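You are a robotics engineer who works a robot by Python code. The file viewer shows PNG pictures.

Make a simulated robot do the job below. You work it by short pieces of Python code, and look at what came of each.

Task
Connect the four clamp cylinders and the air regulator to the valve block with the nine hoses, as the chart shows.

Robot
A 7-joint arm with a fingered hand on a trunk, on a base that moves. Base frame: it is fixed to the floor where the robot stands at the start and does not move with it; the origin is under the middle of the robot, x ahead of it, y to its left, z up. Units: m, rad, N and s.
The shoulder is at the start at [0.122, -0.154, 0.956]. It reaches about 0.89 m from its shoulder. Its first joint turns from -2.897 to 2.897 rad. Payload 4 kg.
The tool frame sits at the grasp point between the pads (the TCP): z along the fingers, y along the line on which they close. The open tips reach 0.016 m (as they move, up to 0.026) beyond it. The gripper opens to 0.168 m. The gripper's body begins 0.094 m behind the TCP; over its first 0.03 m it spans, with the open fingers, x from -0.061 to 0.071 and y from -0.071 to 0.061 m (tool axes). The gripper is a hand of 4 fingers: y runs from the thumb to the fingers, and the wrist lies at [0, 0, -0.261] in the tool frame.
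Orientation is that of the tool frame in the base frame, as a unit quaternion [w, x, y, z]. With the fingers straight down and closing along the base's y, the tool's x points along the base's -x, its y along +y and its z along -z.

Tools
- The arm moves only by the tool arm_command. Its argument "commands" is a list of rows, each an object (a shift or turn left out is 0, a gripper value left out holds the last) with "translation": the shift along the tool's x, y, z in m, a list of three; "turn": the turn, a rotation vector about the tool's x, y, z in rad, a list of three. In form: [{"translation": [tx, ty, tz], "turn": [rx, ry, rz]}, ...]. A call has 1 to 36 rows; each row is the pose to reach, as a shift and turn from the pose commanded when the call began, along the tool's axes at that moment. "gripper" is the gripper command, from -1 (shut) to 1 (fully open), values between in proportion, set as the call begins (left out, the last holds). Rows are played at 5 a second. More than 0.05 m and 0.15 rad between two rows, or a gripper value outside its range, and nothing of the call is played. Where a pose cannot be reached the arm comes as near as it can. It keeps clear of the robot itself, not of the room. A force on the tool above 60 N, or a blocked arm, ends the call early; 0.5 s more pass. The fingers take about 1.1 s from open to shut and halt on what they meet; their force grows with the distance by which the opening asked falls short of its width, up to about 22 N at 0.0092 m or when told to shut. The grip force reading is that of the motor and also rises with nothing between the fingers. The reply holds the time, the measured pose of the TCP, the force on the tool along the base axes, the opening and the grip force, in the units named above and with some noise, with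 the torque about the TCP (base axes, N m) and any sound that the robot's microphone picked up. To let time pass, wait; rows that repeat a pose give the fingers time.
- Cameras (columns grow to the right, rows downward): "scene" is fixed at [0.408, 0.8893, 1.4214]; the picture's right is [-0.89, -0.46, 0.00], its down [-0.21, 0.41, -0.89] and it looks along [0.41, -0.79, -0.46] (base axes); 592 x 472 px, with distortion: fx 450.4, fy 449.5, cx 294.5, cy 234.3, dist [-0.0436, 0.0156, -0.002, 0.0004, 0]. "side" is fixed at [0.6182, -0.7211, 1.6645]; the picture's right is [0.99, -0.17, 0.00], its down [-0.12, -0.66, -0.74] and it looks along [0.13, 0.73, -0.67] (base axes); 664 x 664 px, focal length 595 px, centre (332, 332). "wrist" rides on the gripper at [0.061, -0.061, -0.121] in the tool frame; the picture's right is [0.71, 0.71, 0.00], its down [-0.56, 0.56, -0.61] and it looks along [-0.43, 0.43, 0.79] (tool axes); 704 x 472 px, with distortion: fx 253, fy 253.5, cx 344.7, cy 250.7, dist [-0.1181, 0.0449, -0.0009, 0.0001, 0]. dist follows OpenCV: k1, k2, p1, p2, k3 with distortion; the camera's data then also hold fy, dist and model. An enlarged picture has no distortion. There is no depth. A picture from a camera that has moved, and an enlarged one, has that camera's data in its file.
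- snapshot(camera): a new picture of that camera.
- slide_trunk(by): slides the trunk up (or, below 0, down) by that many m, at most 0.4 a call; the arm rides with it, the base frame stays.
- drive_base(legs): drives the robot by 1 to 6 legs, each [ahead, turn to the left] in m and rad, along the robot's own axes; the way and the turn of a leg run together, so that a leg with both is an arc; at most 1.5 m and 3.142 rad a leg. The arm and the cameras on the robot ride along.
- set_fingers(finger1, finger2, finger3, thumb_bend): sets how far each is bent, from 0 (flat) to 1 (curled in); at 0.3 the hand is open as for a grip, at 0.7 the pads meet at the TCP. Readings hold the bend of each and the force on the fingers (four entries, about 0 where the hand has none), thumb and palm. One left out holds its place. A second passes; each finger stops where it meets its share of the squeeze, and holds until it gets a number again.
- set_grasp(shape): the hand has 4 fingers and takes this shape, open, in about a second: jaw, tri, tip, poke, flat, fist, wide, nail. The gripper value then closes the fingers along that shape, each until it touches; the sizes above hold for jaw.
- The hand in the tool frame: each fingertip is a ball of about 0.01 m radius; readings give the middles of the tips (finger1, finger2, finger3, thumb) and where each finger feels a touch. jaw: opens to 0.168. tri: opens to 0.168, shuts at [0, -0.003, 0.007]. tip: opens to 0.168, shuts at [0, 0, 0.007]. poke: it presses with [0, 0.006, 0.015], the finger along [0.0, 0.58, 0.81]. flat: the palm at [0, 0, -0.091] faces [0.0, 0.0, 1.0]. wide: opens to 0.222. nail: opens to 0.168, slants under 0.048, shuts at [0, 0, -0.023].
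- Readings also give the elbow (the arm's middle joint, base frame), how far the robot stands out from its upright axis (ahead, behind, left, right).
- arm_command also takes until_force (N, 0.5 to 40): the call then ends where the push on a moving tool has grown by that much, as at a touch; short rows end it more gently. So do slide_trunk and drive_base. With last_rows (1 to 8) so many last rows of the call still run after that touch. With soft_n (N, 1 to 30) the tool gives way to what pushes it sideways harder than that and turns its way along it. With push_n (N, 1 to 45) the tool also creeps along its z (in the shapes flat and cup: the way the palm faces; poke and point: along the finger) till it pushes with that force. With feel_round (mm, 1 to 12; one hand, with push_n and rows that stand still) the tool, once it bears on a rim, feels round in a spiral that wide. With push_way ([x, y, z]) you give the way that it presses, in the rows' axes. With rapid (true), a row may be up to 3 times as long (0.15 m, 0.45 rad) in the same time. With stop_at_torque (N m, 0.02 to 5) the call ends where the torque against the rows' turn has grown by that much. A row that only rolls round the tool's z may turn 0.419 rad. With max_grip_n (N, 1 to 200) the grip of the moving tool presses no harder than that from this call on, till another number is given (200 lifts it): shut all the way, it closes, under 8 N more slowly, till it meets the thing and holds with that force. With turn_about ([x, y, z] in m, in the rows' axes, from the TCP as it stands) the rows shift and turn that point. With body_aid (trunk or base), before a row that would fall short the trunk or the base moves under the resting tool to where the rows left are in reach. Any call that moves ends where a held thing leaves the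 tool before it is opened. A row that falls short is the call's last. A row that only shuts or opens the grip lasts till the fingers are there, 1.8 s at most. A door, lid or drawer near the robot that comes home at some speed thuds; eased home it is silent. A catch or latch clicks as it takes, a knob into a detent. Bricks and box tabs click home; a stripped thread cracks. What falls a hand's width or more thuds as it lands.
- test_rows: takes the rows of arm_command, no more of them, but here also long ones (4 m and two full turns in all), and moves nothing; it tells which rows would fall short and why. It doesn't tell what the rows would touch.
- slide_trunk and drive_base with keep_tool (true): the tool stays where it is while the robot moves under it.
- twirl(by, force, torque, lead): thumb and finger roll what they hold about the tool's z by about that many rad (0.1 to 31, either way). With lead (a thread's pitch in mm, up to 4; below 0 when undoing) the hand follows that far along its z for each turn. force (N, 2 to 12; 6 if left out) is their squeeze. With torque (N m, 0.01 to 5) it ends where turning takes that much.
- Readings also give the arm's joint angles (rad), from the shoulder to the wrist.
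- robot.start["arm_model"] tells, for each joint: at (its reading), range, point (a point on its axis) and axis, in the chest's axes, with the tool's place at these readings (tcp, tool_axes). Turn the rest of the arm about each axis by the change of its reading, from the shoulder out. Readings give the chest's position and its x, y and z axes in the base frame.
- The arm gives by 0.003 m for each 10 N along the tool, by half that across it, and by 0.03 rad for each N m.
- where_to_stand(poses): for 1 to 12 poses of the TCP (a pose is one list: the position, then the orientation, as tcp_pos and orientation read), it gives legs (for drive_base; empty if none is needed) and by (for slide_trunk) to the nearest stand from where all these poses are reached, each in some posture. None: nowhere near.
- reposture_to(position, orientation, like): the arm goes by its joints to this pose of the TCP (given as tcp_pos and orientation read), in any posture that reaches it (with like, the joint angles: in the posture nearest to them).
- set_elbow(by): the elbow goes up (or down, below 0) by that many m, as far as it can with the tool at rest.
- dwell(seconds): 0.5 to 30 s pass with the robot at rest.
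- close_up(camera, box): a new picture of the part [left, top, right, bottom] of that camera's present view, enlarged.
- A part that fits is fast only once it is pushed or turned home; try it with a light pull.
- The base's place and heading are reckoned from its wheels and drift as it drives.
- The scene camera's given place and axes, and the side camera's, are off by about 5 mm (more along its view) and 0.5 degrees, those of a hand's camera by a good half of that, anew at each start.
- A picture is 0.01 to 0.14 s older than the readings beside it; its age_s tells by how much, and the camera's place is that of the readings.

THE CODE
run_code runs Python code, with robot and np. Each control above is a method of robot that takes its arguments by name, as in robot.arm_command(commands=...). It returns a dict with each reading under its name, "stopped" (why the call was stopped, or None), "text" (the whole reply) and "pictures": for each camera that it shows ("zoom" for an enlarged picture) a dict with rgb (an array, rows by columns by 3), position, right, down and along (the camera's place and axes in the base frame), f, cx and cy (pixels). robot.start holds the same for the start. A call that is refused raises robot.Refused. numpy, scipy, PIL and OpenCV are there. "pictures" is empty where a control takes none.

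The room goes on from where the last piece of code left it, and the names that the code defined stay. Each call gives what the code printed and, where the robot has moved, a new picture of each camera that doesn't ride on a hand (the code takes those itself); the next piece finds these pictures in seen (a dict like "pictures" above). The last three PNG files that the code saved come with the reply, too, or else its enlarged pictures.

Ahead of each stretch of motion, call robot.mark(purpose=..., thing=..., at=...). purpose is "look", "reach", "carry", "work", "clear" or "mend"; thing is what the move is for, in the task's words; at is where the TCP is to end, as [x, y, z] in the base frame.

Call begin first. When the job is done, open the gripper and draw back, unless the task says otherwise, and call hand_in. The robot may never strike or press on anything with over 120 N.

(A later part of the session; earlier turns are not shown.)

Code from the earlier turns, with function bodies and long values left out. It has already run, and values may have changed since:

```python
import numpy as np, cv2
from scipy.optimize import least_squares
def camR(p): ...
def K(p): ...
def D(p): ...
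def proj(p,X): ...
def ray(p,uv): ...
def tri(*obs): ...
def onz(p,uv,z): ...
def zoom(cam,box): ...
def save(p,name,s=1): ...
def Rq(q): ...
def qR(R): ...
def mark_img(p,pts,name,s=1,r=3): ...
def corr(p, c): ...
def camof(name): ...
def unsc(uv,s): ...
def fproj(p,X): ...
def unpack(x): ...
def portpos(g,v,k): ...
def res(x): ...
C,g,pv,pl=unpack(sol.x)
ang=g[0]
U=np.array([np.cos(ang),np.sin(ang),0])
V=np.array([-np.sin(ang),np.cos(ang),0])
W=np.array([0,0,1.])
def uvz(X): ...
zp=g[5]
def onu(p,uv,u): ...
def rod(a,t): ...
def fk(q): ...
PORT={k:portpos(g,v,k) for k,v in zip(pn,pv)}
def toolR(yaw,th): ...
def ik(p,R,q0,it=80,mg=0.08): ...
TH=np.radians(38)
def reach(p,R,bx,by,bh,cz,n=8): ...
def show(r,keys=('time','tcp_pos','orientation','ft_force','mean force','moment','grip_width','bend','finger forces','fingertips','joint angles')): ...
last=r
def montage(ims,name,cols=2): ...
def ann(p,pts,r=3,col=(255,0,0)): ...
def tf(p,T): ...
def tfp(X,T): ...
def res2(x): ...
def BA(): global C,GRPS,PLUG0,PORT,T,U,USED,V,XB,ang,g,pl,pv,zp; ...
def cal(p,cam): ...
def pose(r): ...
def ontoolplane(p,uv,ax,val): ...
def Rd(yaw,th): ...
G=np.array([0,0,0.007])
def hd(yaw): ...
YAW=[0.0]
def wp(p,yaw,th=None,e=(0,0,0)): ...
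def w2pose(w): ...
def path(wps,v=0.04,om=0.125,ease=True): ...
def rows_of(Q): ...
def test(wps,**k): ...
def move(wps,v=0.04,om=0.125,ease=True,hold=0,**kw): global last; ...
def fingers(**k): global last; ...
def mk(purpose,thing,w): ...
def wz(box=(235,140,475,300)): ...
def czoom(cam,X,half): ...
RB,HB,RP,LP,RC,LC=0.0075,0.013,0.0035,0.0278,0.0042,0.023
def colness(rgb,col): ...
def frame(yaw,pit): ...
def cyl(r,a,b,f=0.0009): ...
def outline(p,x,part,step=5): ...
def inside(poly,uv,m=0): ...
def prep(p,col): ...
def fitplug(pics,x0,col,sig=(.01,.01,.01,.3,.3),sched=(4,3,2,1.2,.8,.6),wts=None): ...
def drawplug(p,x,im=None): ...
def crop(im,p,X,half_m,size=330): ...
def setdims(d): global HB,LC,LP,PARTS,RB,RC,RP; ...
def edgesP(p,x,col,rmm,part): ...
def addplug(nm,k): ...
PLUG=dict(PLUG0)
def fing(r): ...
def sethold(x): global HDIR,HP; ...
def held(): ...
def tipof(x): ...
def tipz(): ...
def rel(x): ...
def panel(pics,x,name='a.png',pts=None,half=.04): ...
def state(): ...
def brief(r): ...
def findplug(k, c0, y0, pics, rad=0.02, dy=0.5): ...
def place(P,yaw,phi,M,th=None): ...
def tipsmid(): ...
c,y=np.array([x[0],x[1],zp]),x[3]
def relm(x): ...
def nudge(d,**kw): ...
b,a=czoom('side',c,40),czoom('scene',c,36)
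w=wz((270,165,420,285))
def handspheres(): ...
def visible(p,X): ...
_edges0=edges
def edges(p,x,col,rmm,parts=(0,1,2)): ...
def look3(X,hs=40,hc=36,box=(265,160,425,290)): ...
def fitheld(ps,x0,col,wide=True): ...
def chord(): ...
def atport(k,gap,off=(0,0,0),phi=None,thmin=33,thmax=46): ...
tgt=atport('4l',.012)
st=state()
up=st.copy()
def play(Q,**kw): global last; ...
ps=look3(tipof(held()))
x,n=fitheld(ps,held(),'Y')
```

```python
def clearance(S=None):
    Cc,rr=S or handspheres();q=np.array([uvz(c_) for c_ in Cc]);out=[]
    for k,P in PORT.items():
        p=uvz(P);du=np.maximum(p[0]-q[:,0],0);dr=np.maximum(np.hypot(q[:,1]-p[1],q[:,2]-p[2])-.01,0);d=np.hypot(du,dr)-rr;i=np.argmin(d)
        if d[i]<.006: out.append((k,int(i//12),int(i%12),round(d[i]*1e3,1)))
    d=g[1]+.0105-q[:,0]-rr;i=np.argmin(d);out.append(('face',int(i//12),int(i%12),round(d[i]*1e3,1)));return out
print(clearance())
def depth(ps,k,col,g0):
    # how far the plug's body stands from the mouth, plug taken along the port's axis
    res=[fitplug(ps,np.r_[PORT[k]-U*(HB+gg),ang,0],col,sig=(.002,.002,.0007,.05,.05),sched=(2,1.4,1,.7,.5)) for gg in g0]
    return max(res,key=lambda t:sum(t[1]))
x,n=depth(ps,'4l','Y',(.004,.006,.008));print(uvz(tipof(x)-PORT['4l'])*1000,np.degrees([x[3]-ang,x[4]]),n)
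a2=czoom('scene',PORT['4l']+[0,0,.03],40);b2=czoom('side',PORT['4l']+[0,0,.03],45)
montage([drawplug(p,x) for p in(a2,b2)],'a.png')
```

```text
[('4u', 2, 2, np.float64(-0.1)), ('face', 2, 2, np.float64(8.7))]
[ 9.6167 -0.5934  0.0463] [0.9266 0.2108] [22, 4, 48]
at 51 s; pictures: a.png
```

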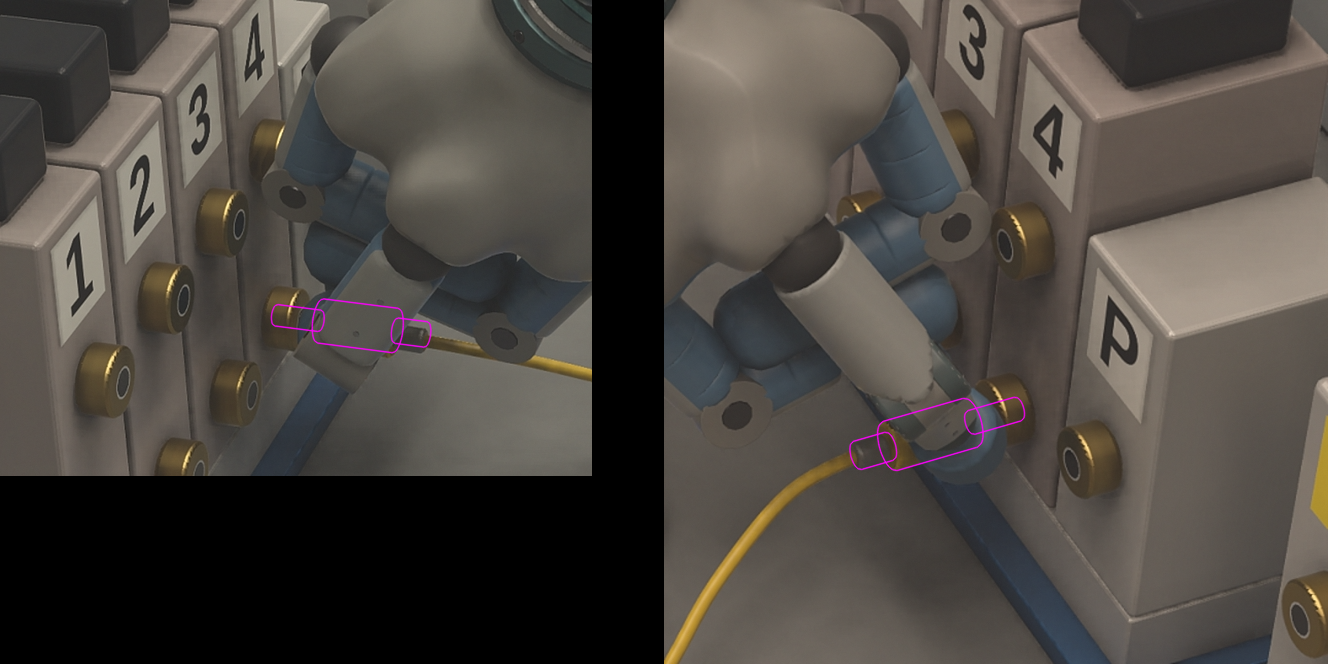

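```python
def about(Pt,w):
    # waypoint with w's orientation that keeps the tool point now at Pt in place
    tp,tR=pose(last);m=tR.T@(Pt-tp);R=w2pose(w)[1];w=w.copy();w[:3]=Pt+R@(G-m);return w
def pinchpt():
    tp,tR=pose(last);t=last['touch'];return tp+tR@(np.add(t[1],t[3])/2)
st=state();w1=st.copy();w1[4]=np.radians(37.5);w2=st.copy();w2[4]=np.radians(42);w1=about(pinchpt(),w1);w2=about(pinchpt(),w2)
def sh(w,d): w=w.copy();w[:3]+=d;return w
play([w1,w2,sh(w2,U*.003),sh(w2,U*.006),sh(w2,U*.009)],until_force=16.);fing(last);print(chord(),clearance())
ps=look3(PORT['4l']);x,n=depth(ps,'4l','Y',(0,.002,.004));print(uvz(tipof(x)-PORT['4l'])*1000,np.degrees([x[3]-ang,x[4]]),n);panel(ps,x)
```

```text
t 52.2 G uvz [ 0.9136 -0.0346  0.8799] yaw/tilt/roll [15.1 42.5 13.2] F [-5.0, -1.2, 7.8]  q [-0.08 -0.99  0.65  1.97  0.68  0.1  -0.91]
bend [0.87, 0.74, 1.0, 0.67] ff [0.0, 10.3, 0.0, 0.1, 13.2, 0.0] tips [-0.0002, 0.002, -0.0006] [0.0004, -0.0117, 0.0059] touch [None, [0.0047, -0.0008, 0.0082], None, [0.0023, -0.0076, 0.0088]] 11.7
7.2 [('4u', 2, 2, np.float64(1.4)), ('4l', 3, 0, np.float64(-2.1)), ('face', 3, 0, np.float64(7.2))]
[10.2338 -0.4189  0.4787] [-1.0449  3.3997] [30, 15, 55]
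at 52 s; pictures: scene, side, a.png
```

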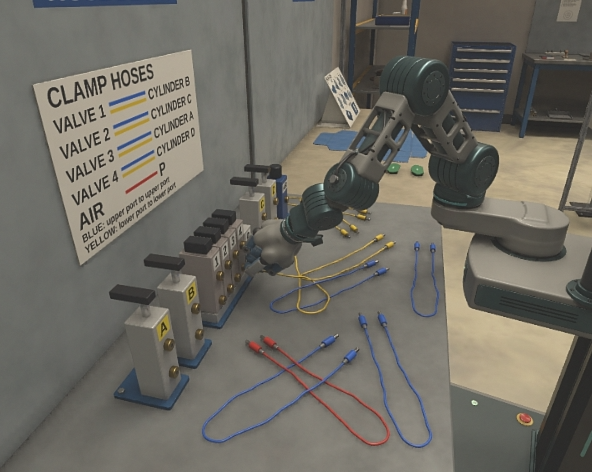

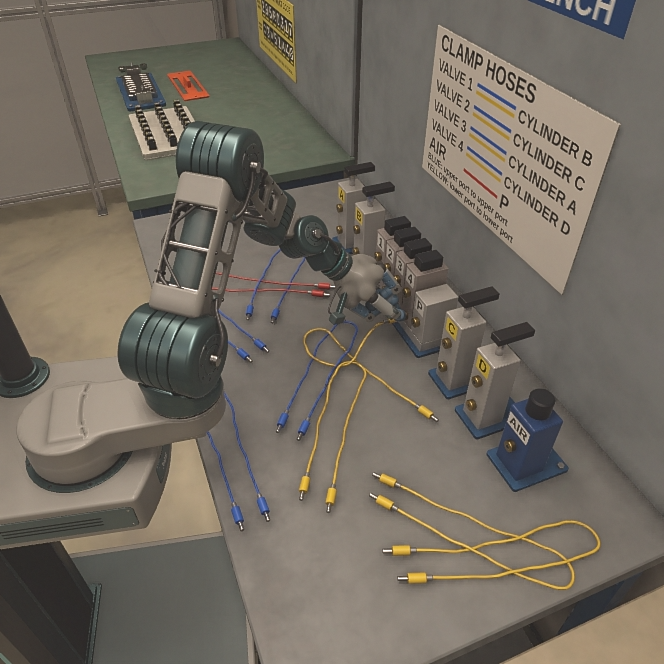

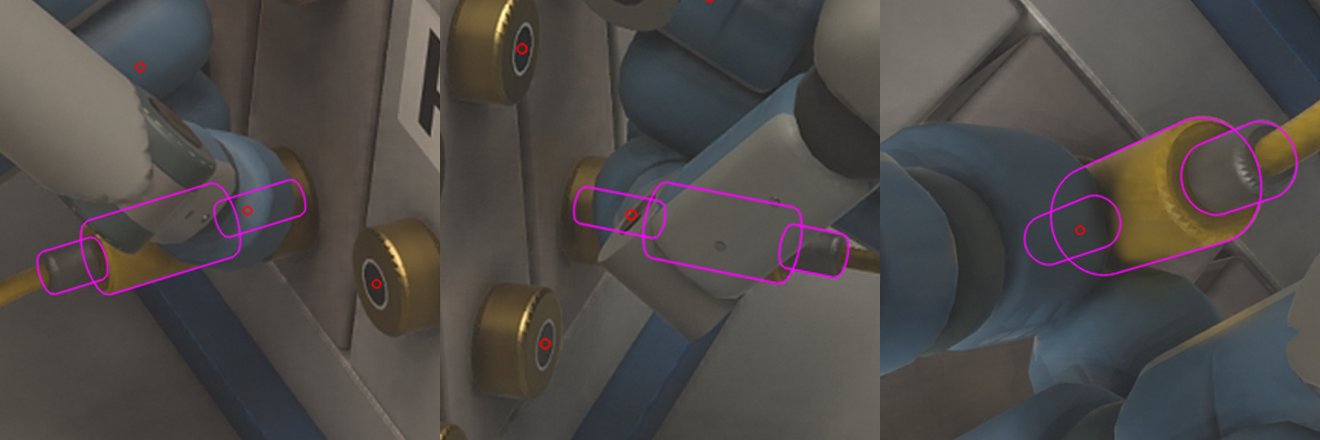

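```python
mk('work','yellow hose plug',atport('4l',-.015))
fingers(finger2=0.70,thumb_bend=0.58);brief(last);print(tipsmid())
M,phi,sep=tipsmid();cpl=PORT['4l']-U*(LP-.010)
w1=place(cpl-U*.005+W*.0035,ang,np.radians(5),M,np.radians(41))
st=state();print(uvz(w1[:3]-st[:3]))
move([sh(st,-U*.012),w1],v=.008,om=.07,ease=False);fing(last);print(clearance())
ps=look3(PORT['4l']);x,n=depth(ps,'4l','Y',(.002,.004,.006));x,n=fitheld(ps,x,'Y',False);print(uvz(tipof(x)-PORT['4l'])*1000,np.degrees([x[3]-ang,x[4]]),n,relm(x));panel(ps,x)
```

```text
bend [0.87, 0.71, 1.0, 0.57] ff [0.0, 2.5, 0.0, 0.0, 0.1, 0.0] tips [-0.0002, 0.0071, 0.006] [0.0005, -0.0358, 0.0061] touch [None, [-0.0007, 0.002, 0.0114], None, None] 1.3
t 53.5 G uvz [ 0.9149 -0.0337  0.8776] yaw/tilt/roll [15.1 42.3 13.2] F [-1.0, 2.5, 0.5] [-1.12, 0.17, 2.05] q [-0.08 -0.99  0.66  1.96  0.68  0.09 -0.91]
(array([ 0.    , -0.0143,  0.006 ]), np.float64(0.0023309981091265385), np.float64(0.04290582711007911))
[-0.0163  0.0072 -0.0045]
t 54.7 G uvz [ 0.8983 -0.0284  0.8712] yaw/tilt/roll [11.9 41.1  5.2] F [0.0, -0.5, -0.4]  q [-0.02 -1.03  0.6   2.05  0.58  0.02 -0.86]
bend [0.87, 0.7, 1.0, 0.57] ff [0.0, 0.1, 0.0, 0.1, 0.0, 0.1] tips [0.0001, 0.0098, 0.0057] [-0.0009, -0.0375, 0.0065] touch None 0.1
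[('face', 1, 0, np.float64(20.3))]
[ 9.9395  0.5664 -0.3704] [0.6701 0.3473] [21, 19, 69] ('plug from tips ahead/left/up', array([ 5.4,  1.6, -2.2]), 'yaw/pitch', array([0.8, 0.3]))
at 55 s; pictures: scene, side, a.png
```

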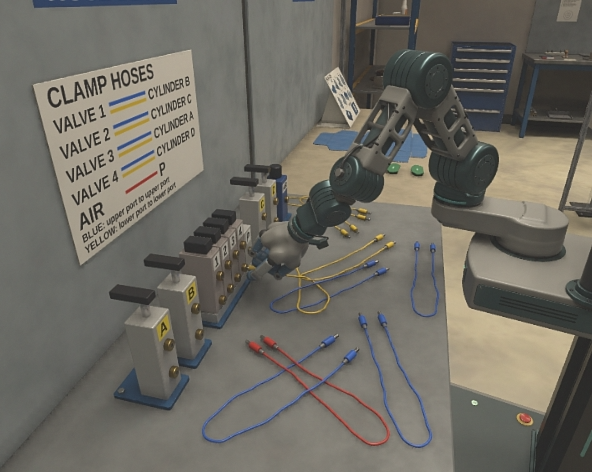

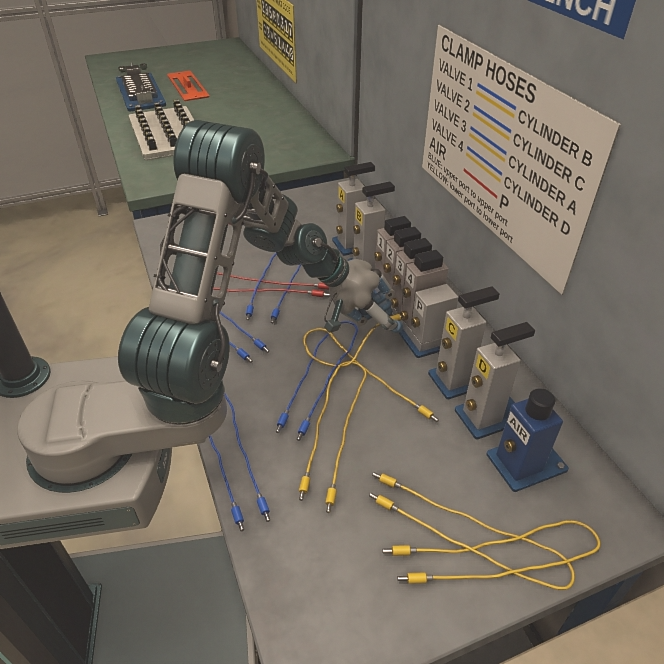

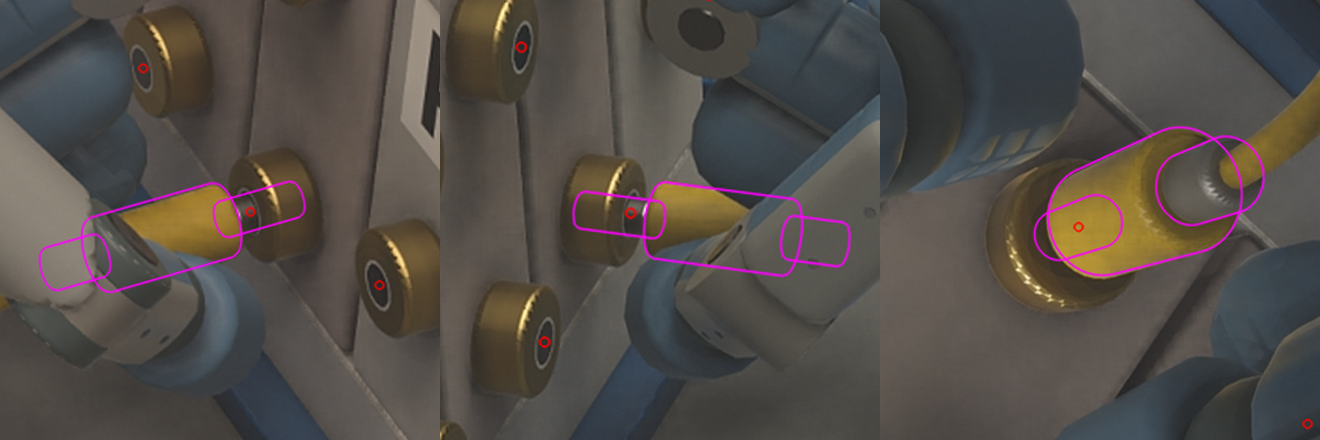

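```python
nudge(-V*.0045)
fingers(finger2=0.80,thumb_bend=0.672);brief(last);print(chord())
st=state()
play([sh(st,U*d_) for d_ in(.002,.004,.006,.008,.010,.012)],until_force=25.);fing(last);print(chord(),clearance());print(last['text'])
ps=look3(PORT['4l']);x,n=depth(ps,'4l','Y',(0,.002,.004));print(uvz(tipof(x)-PORT['4l'])*1000,np.degrees([x[3]-ang,x[4]]),n,relm(x));panel(ps,x)
```

```text
t 55.1 G uvz [ 0.8976 -0.0315  0.8707] yaw/tilt/roll [12.  41.1  5.3] F [-0.4, -0.7, 0.1]  q [-0.01 -1.03  0.59  2.06  0.57  0.02 -0.87]
bend [0.87, 0.72, 1.0, 0.66] ff [0.1, 15.1, 0.0, 0.0, 16.4, 0.0] tips [-0.0004, 0.0056, 0.004] [-0.0006, -0.0193, 0.0084] touch [None, [0.0003, 0.0002, 0.0041], None, [0.0001, -0.0133, 0.008]] 15.9
t 56.4 G uvz [ 0.897  -0.0326  0.8715] yaw/tilt/roll [11.9 41.1  5.2] F [-0.3, -1.9, 0.6] [-0.46, 0.43, 0.15] q [-0.01 -1.03  0.59  2.06  0.57  0.02 -0.87]
14.1
t 58.2 G uvz [ 0.9041 -0.0331  0.8704] yaw/tilt/roll [11.9 40.4  5.5] F [-14.7, -6.6, -0.3]  q [-0.01 -1.    0.6   2.03  0.56  0.04 -0.9 ]
  >> ['heard: snap']
bend [0.87, 0.72, 1.0, 0.67] ff [0.1, 16.8, 0.0, 0.0, 20.0, 0.0] tips [-0.0002, 0.007, 0.0036] [-0.0001, -0.0188, 0.0084] touch [None, [0.0006, 0.0003, 0.0037], None, [-0.0009, -0.0135, 0.0086]] 18.6
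14.7 [('4l', 3, 0, np.float64(5.3)), ('face', 3, 0, np.float64(15.1))]
time: 58.2
tcp_pos: [0.8868, 0.1548, 0.8757]
orientation: [0.348, -0.081, 0.934, -0.009]
ft_force: [-14.7, -6.6, -0.3]
moment: [-0.01, 0.08, -0.14]
grip_width: 0.0268
finger_force: 18.6
shape: fingers
bend: [0.87, 0.72, 1.0, 0.67]
finger forces: [0.1, 16.8, 0.0, 0.0, 20.0, 0.0]
fingertips: [[-0.016, 0.0003, -0.0257], [-0.0002, 0.007, 0.0036], [0.0227, -0.0001, -0.0543], [-0.0001, -0.0188, 0.0084]]
touch: [-, [0.0006, 0.0003, 0.0037], -, [-0.0009, -0.0135, 0.0086]]
joint angles: [-0.014, -1.005, 0.604, 2.028, 0.559, 0.037, -0.895]
elbow: [0.5941, 0.0231, 1.2957]
joints allow a turn about the tool's z of: [3.84, -2.094]
trunk travel left (down, up): [-0.585, 0.005]
robot x, y, heading: [0.2731, -0.1271, -0.014]
stands out: [0.633, 0.258, 0.348, 0.267]
chest position: [0.2722, -0.1246, 1.1003]
chest axes: [[0.9999, -0.0137, 0.0012], [0.0137, 0.9999, 0.0004], [-0.0012, -0.0004, 1.0]]
heard: snap
[14.6602  0.3406 -0.5385] [-1.0067 -2.2012] [26, 18, 45] ('plug from tips ahead/left/up', array([ 3.8, -1. ,  0.2]), 'yaw/pitch', array([-1. , -2.2]))
at 58 s; pictures: scene, side, a.png
```

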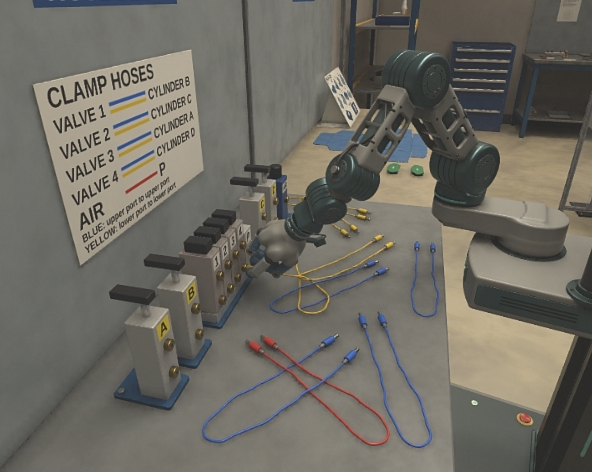

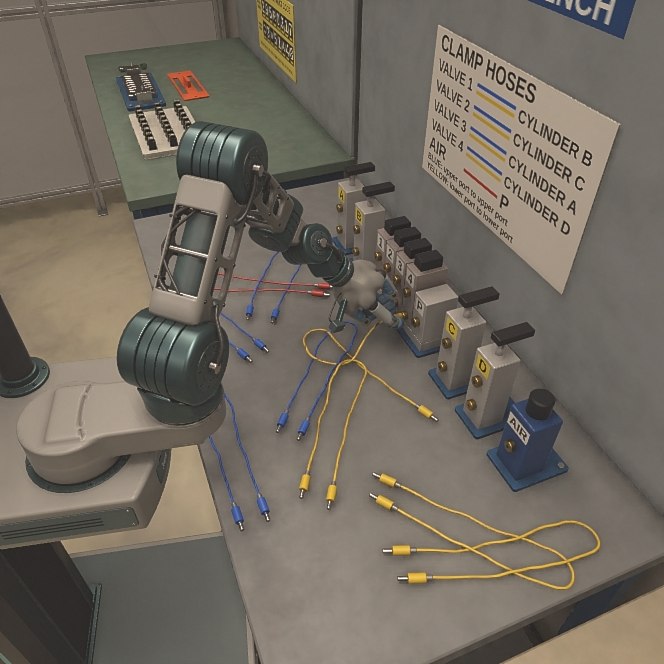

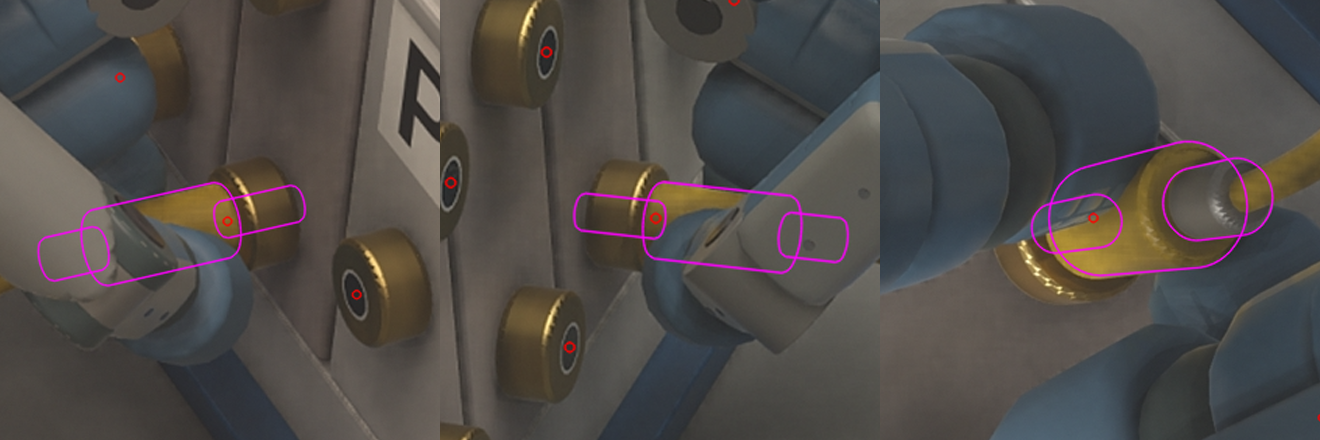

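```python
def Fu(r=None):
    r=r or last;f=np.array(r.get('mean force',r['ft_force']));return uvz(f).round(1)
st=state();u0=uvz(st[:3])[0]
play([sh(st,-U*.004),sh(st,-U*.008),sh(st,-U*.008),sh(st,-U*.008)]);print(Fu(),uvz(state()[:3])[0]-u0)
ps=look3(PORT['4l']);x,n=depth(ps,'4l','Y',(0,.002));print(uvz(tipof(x)-PORT['4l'])*1000,n)
b=czoom('side',np.array([.86,-.08,.83]),60);a=czoom('scene',np.array([.88,-.06,.83]),36)
X,e=onz(b,(332,332),zp),0
x,n=findplug('Y2a',np.array([.895,-.065,zp]),-.95,[b,a],rad=.02,dy=.4);print(uvz(x[:3]),np.degrees(x[3:]),n);PLUG['Y2a']=(np.r_[x[:2],zp],x[3])
montage([drawplug(b,x),drawplug(a,x)],'a.png')
```

```text
t 59.0 G uvz [ 0.9018 -0.0341  0.8716] yaw/tilt/roll [12.  41.2  5.3] F [-0.5, -2.2, -0.6] [0.03, -2.54, -0.14] q [-0.01 -1.02  0.6   2.05  0.56  0.01 -0.88]
[-0.5 -2.5 -0.1] -0.002293753597200965
[14.8704  0.5007 -0.0043] [26, 20, 44]
[ 0.8663 -0.2499  0.8262] [-56.6607   0.7929] [70, 0]
at 59 s; pictures: scene, side, a.png
```

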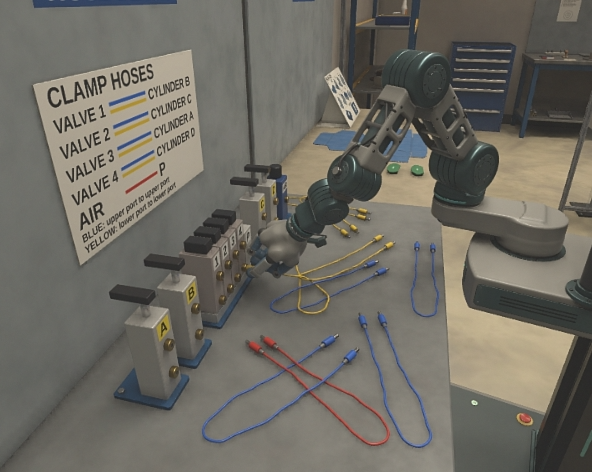

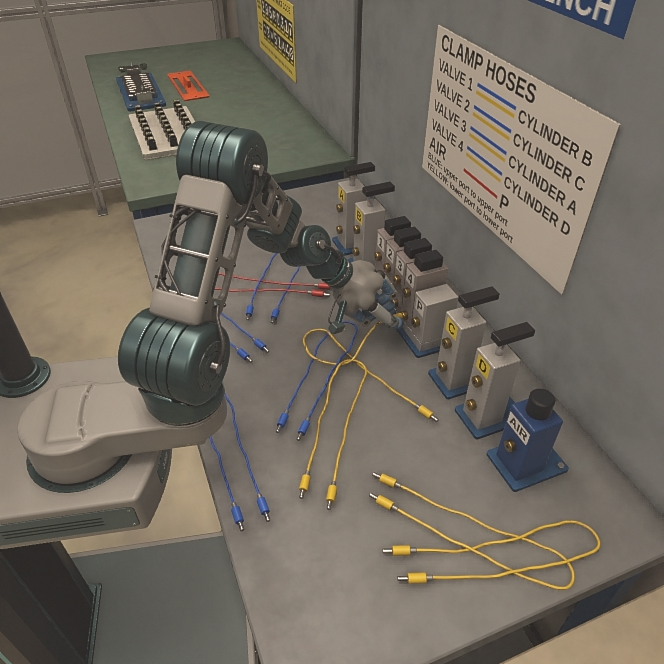

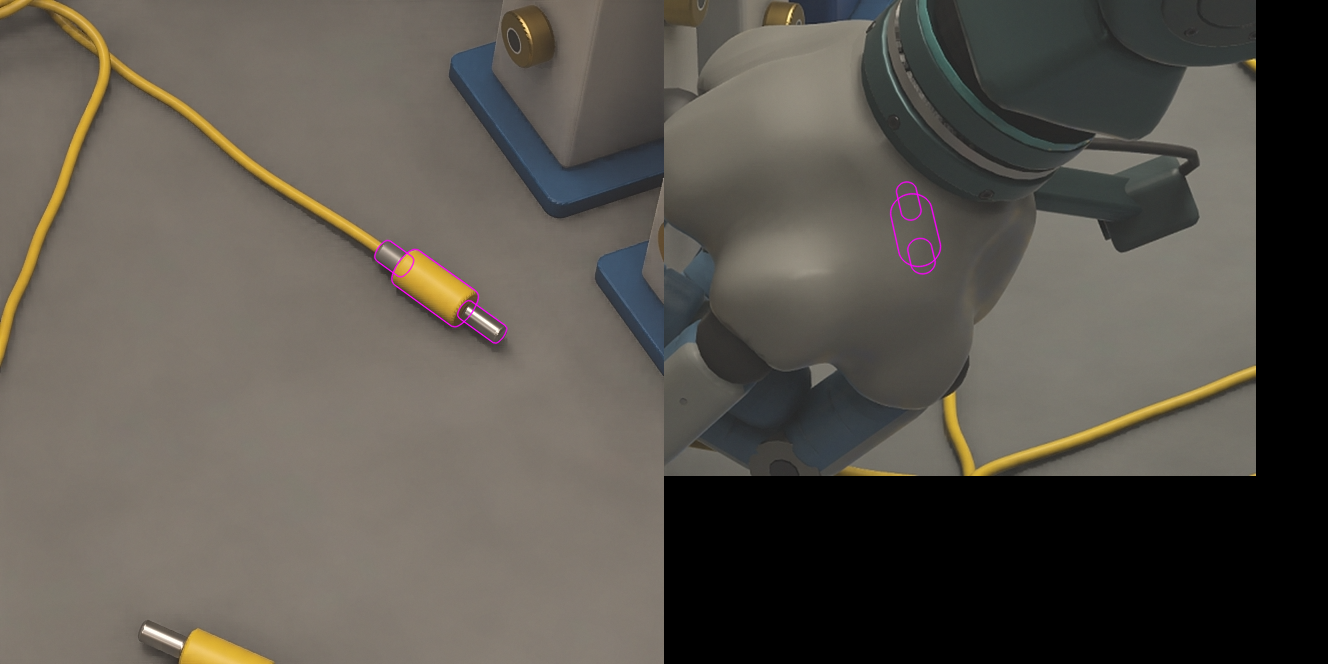

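```python
st=state();play([sh(st,-U*.003)]*3);print('pull',Fu())
ps=look3(PORT['4l']);x,n=depth(ps,'4l','Y',(0,.002));print(uvz(tipof(x)-PORT['4l'])*1000,n)
assert uvz(tipof(x)-PORT['4l'])[0]>.0135
mk('clear','yellow hose plug',sh(st,-U*.03+W*.04))
fingers(finger2=0.68,thumb_bend=0.63)
c,y=PLUG['Y2a'];gp=c-hd(y)*.001;M=np.array([0,-.0045,.007])
st=state();pre=place(gp+W*.016,y,0,M);mk('reach','yellow hose plug',pre)
wps=[sh(st,W*.03-U*.008),wp(st[:3]+W*.06-U*.06-V*.06,st[3]-.3),wp(pre[:3]+W*.06-U*.015,y),pre];print(test(wps))
move(wps);fing(last);print(clearance())
ps=look3(c);x,n=fitplug(ps,np.r_[c,y,0],'Y',sig=(.004,.004,.001,.1,.02));print(relm(x),n);panel(ps,x)
```

```text
t 59.7 G uvz [ 0.9013 -0.0343  0.8716] yaw/tilt/roll [12.1 41.3  5.1] F [6.1, -0.7, 0.4] [5.64, -0.67, 0.5] q [-0.01 -1.02  0.6   2.06  0.57  0.   -0.88]
pull [ 5.4 -1.8  0.5]
[14.594   0.4616 -0.3361] [16, 21, 42]
bend [0.87, 0.68, 1.0, 0.63] ff [0.0, 0.0, 0.0, 0.0, 0.0, 0.1] tips [0.0005, 0.0148, 0.0065] [0.0001, -0.0256, 0.0066] touch None 0.0
(12, 'every row is in reach\nfingertips at the last pose, as now bent (base frame): [[0.897, -0.054, 0.878], [0.912, -0.052, 0.843], [0.87, -0.013, 0.878], [0.88, -0.073, 0.843]]')
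t 63.8 G uvz [ 0.8688 -0.2457  0.8424] yaw/tilt/roll [-56.3  37.8   0.3] F [-0.2, -0.6, 0.0]  q [-0.01 -0.72  0.75  1.88  0.75  0.48 -0.24]
bend [0.87, 0.68, 1.0, 0.63] ff [0.0, 0.0, 0.1, 0.1, 0.2, 0.1] tips [0.0005, 0.0148, 0.0065] [-0.0004, -0.0237, 0.0067] touch None 0.0
[('Cl', 1, 2, np.float64(0.2)), ('face', 1, 2, np.float64(10.7))]
('plug from tips ahead/left/up', array([  3.6,  -0.3, -16. ]), 'yaw/pitch', array([ 2. , -0.6])) [66, 0, 53]
at 64 s; pictures: scene, side, a.png
```

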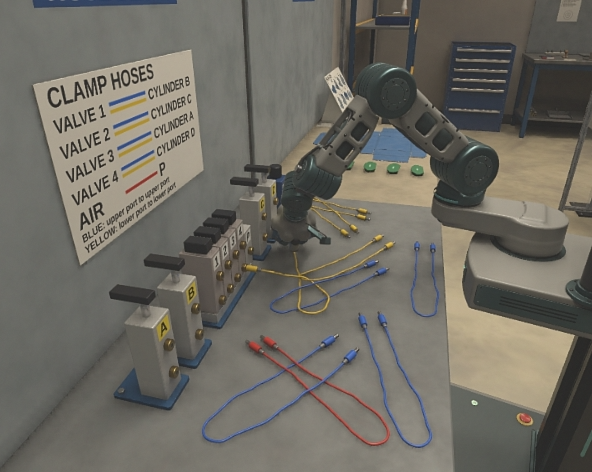

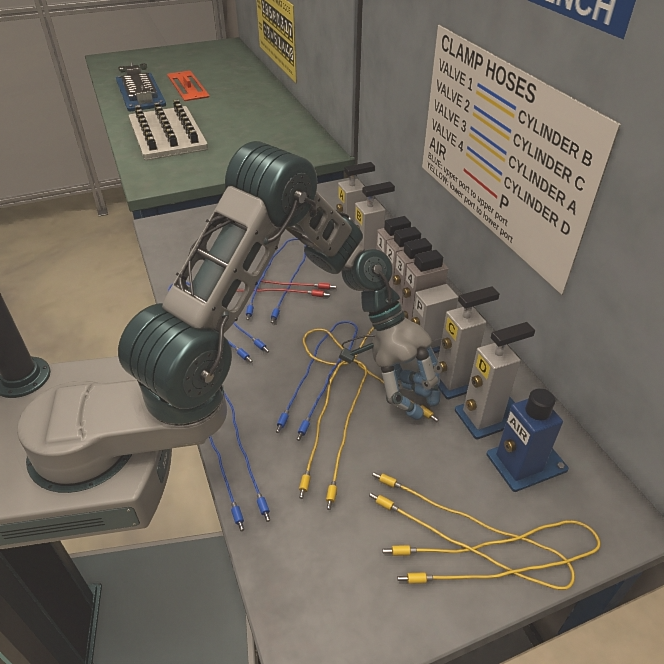

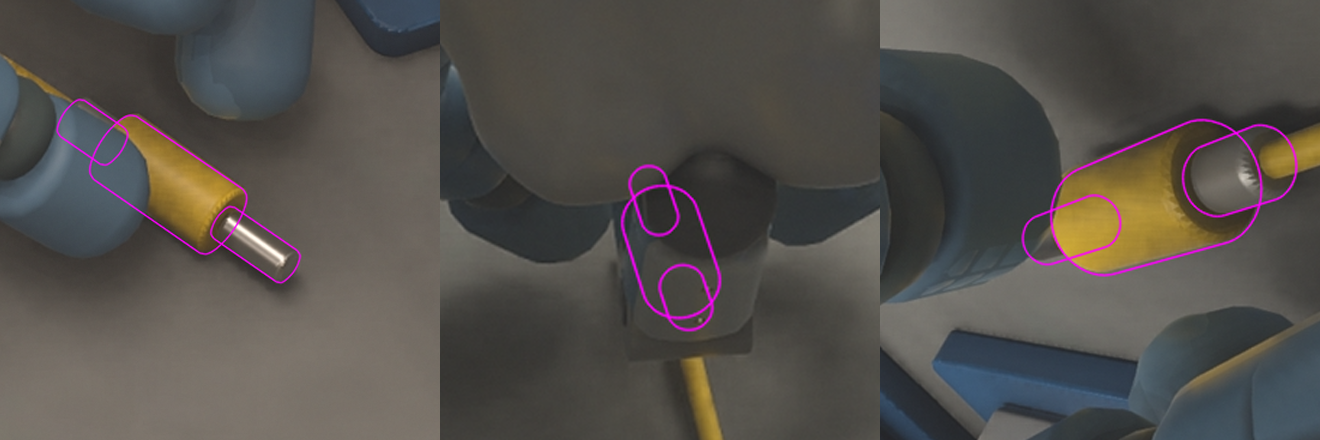

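```python
c,y=np.r_[x[:2],zp],x[3];M=np.array([0,-.0038,.0066])
move([place(c-hd(y)*.001+W*.0063,y,0,M)],v=.004,ease=False);fing(last);print(tipz())
if tipz().min()>6.6: nudge(-W*(tipz().min()-6.0)/1000);print(tipz())
fingers(finger2=0.708,thumb_bend=0.678);brief(last);print(tipz(),chord())
ps=look3(c);x,n=fitheld(ps,np.r_[c,y,0],'Y',False);print(relm(x),n);panel(ps,x)
```

```text
t 64.7 G uvz [ 0.8689 -0.2488  0.8338] yaw/tilt/roll [-54.6  38.   -0.2] F [-0.3, 0.0, 0.4]  q [ 0.   -0.73  0.76  1.91  0.74  0.42 -0.23]
bend [0.87, 0.68, 1.0, 0.63] ff [0.0, 0.0, 0.1, 0.0, 0.0, 0.1] tips [0.0005, 0.0148, 0.0065] [-0.0004, -0.0237, 0.0067] touch None 0.2
[7.2 7.5]
t 65.2 G uvz [ 0.8685 -0.2486  0.8321] yaw/tilt/roll [-54.5  37.9  -0.1] F [0.2, -0.1, -0.3]  q [ 0.   -0.73  0.76  1.91  0.74  0.42 -0.23]
[5.4 5.8]
bend [0.87, 0.69, 1.0, 0.67] ff [0.0, 4.9, 0.1, 0.1, 4.5, 0.0] tips [0.0, 0.0109, 0.0067] [-0.0009, -0.015, 0.006] touch [None, [0.0031, 0.0064, 0.0115], None, [0.0008, -0.008, 0.0085]] 5.0
t 66.5 G uvz [ 0.8683 -0.2485  0.8325] yaw/tilt/roll [-54.7  38.   -0.2] F [-0.6, -0.5, 0.3] [-0.09, 0.25, 1.16] q [ 0.   -0.73  0.76  1.91  0.74  0.42 -0.23]
[6. 7.] 14.9
('plug from tips ahead/left/up', array([ 0.6,  0.3, -6.6]), 'yaw/pitch', array([-0.8, -1.3])) [62, 0, 51]
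at 67 s; pictures: scene, side, a.png
```

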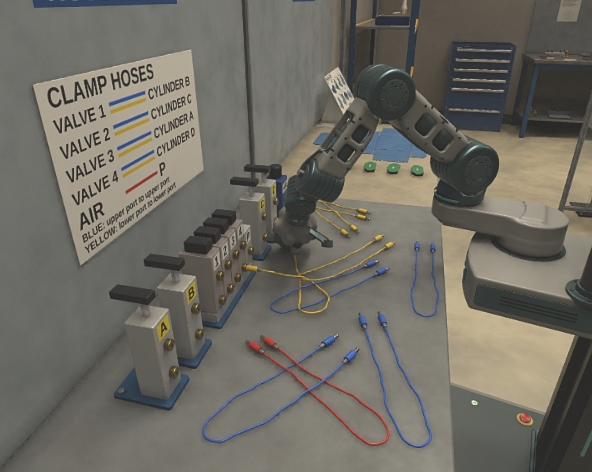

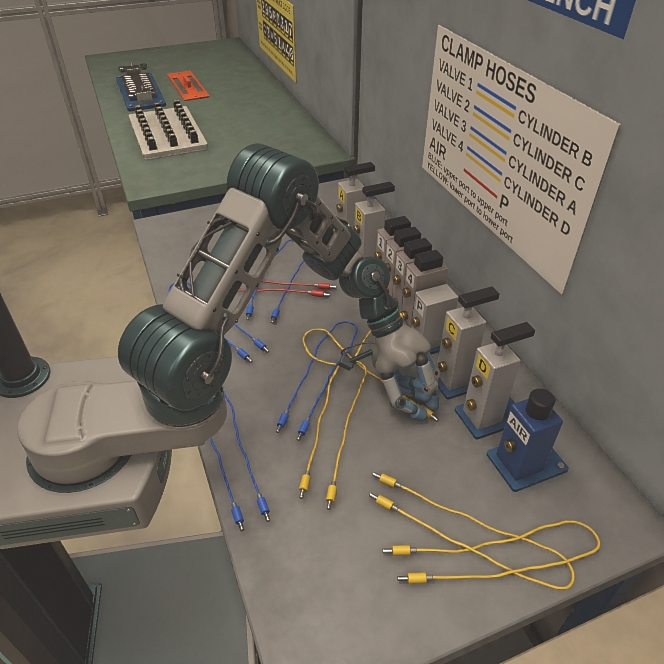

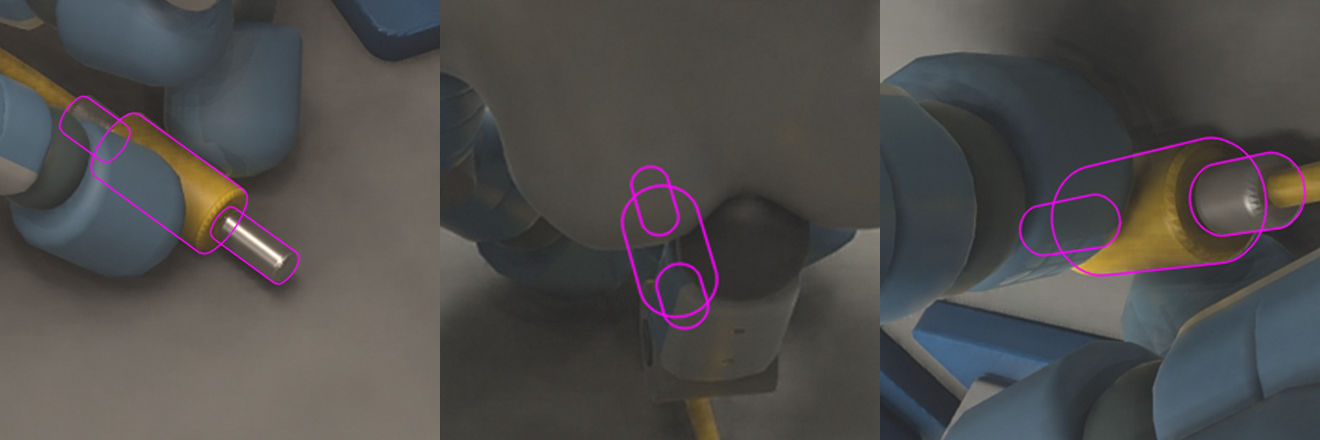

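```python
sethold(x);mk('carry','yellow hose plug',atport('Dl',.010))
st=state();move([sh(st,W*.02-U*.01)],v=.012,ease=False);fing(last);print(chord(),tipsmid())
ps=look3(tipof(held()));x,n=fitheld(ps,held(),'Y');print(relm(x),n);panel(ps,x)
```

```text
t 67.4 G uvz [ 0.8572 -0.2474  0.8515] yaw/tilt/roll [-54.5  37.7  -0.2] F [-0.5, -0.5, -0.1]  q [ 0.   -0.75  0.68  1.97  0.74  0.45 -0.24]
bend [0.87, 0.69, 1.0, 0.67] ff [0.0, 3.7, 0.0, 0.0, 3.6, 0.0] tips [0.0, 0.0119, 0.0067] [-0.0002, -0.0137, 0.0065] touch [None, [0.0021, 0.0053, 0.0089], None, [0.0004, -0.007, 0.0079]] 3.6
12.5 (array([ 0.    , -0.0009,  0.0066]), np.float64(-0.007812341060101131), np.float64(0.025601562452319194))
('plug from tips ahead/left/up', array([ 1.7, -0.6, -4.3]), 'yaw/pitch', array([-4.2,  1.8])) [55, 0, 60]
at 67 s; pictures: scene, side, a.png
```

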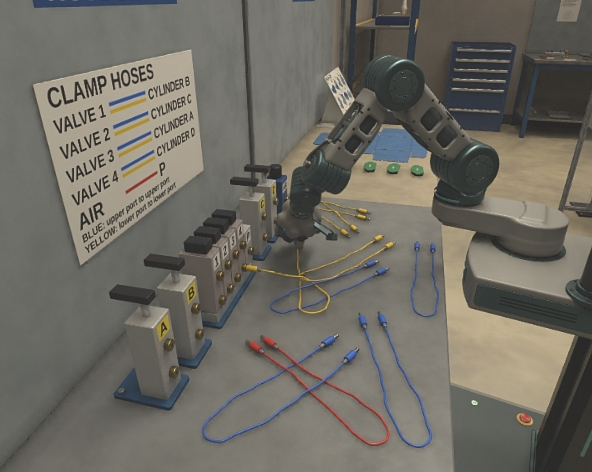

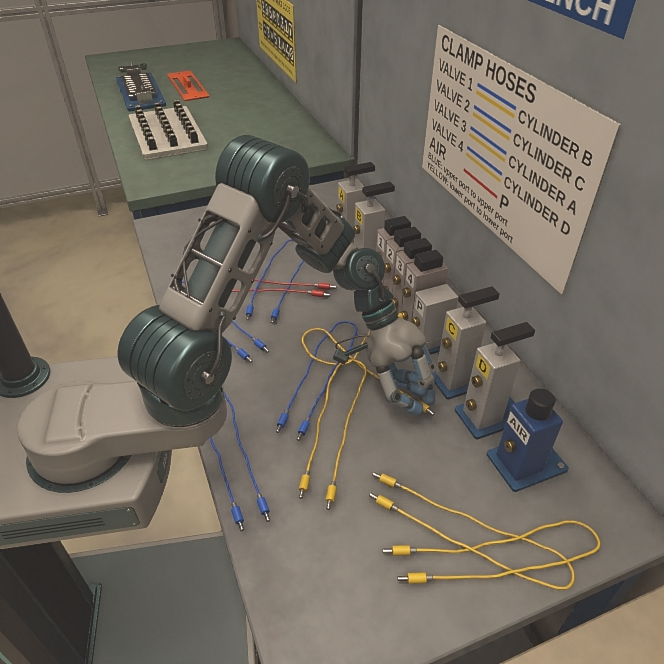

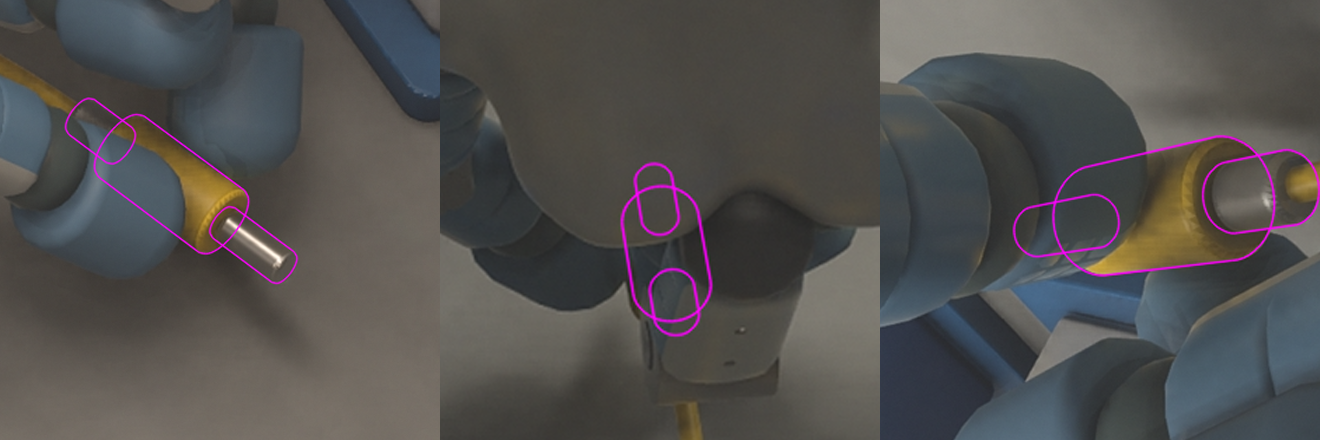

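```python
sethold(x);tgt=atport('Dl',.008,thmin=36);st=state()
move([sh(tgt,-U*.03+W*.003+V*.01),tgt],v=.03,om=.14);fing(last);print(chord(),tipsmid())
ps=look3(tipof(held()));x,n=fitheld(ps,held(),'Y');print(relm(x),n,'tip-port',uvz(tipof(x)-PORT['Dl'])*1000);panel(ps,x)
```

```text
t 70.6 G uvz [ 0.8845 -0.2968  0.8769] yaw/tilt/roll [16.4 36.3  0.3] F [0.1, -0.9, -0.3]  q [ 0.63 -0.88  0.44  2.19 -0.03 -0.11 -1.62]
  >> ['stopped in row 11: the held thing left the tool; the commanded pose is now the measured one']
bend [0.87, 0.7, 1.0, 0.67] ff [0.0, 0.0, 0.1, 0.1, 0.0, 0.1] tips [0.0, 0.0102, 0.0068] [-0.0001, -0.0157, 0.007] touch None 0.1
None (array([ 0.    , -0.0027,  0.0069]), np.float64(0.00772185424126141), np.float64(0.025900965232979252))
('plug from tips ahead/left/up', array([ 0.5,  9.5, -5. ]), 'yaw/pitch', array([ 4.2, -5.6])) [2, 16, 19] tip-port [-8.3645 10.9889 -2.0309]
at 71 s; pictures: scene, side, a.png
```

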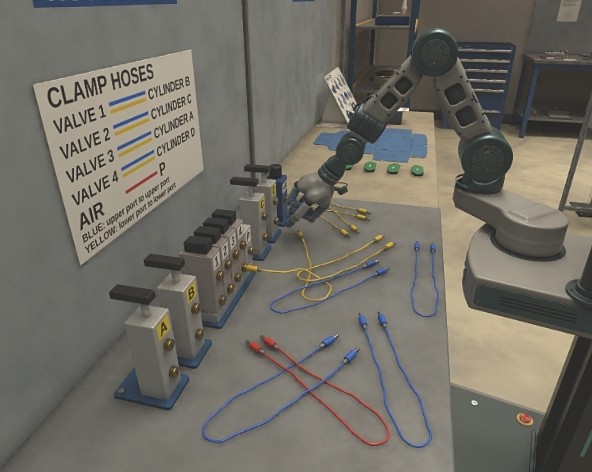

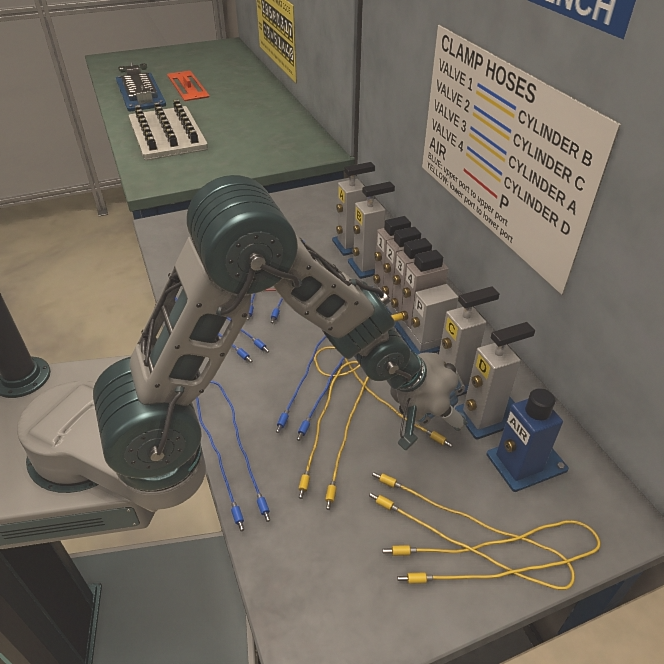

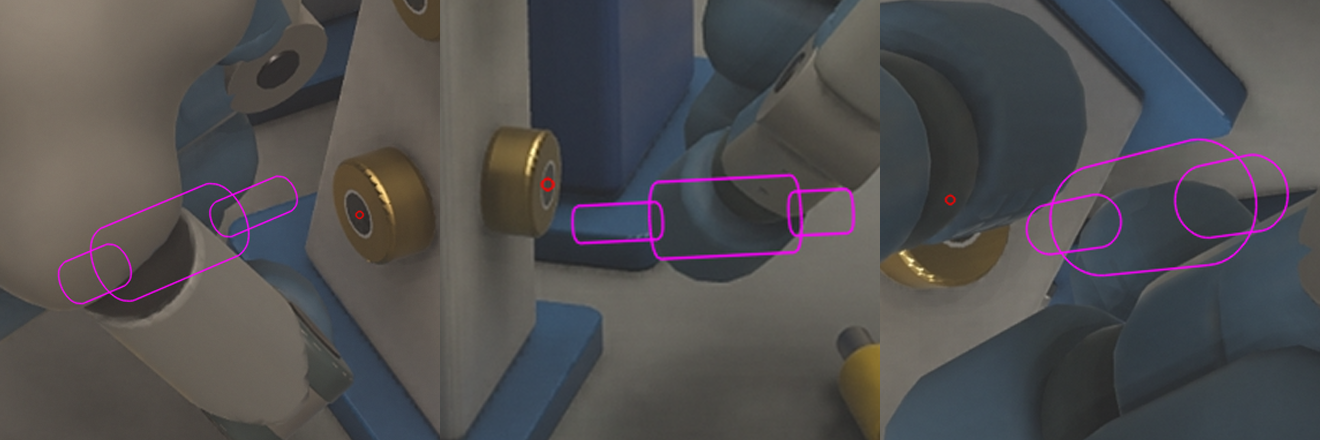

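```python
c0=onz(cal(seen['side'],'side'),(438,439),zp);print(uvz(c0))
ps=look3(c0,box=(270,100,450,240));x,n=findplug('Y2a',c0,-.75,ps,rad=.012,dy=.5);print(uvz(x[:3]),np.degrees(x[3:]),n)
panel(ps,x,'a.png');save(czoom('scene',np.array([.78,-.02,.82]),85),'b.png',1.6)
```

```text
[ 0.8568 -0.3119  0.8267]
[ 0.8582 -0.3083  0.8274] [-48.6524  -0.4767] [17, 39, 130]
at 71 s; pictures: a.png, b.png
```

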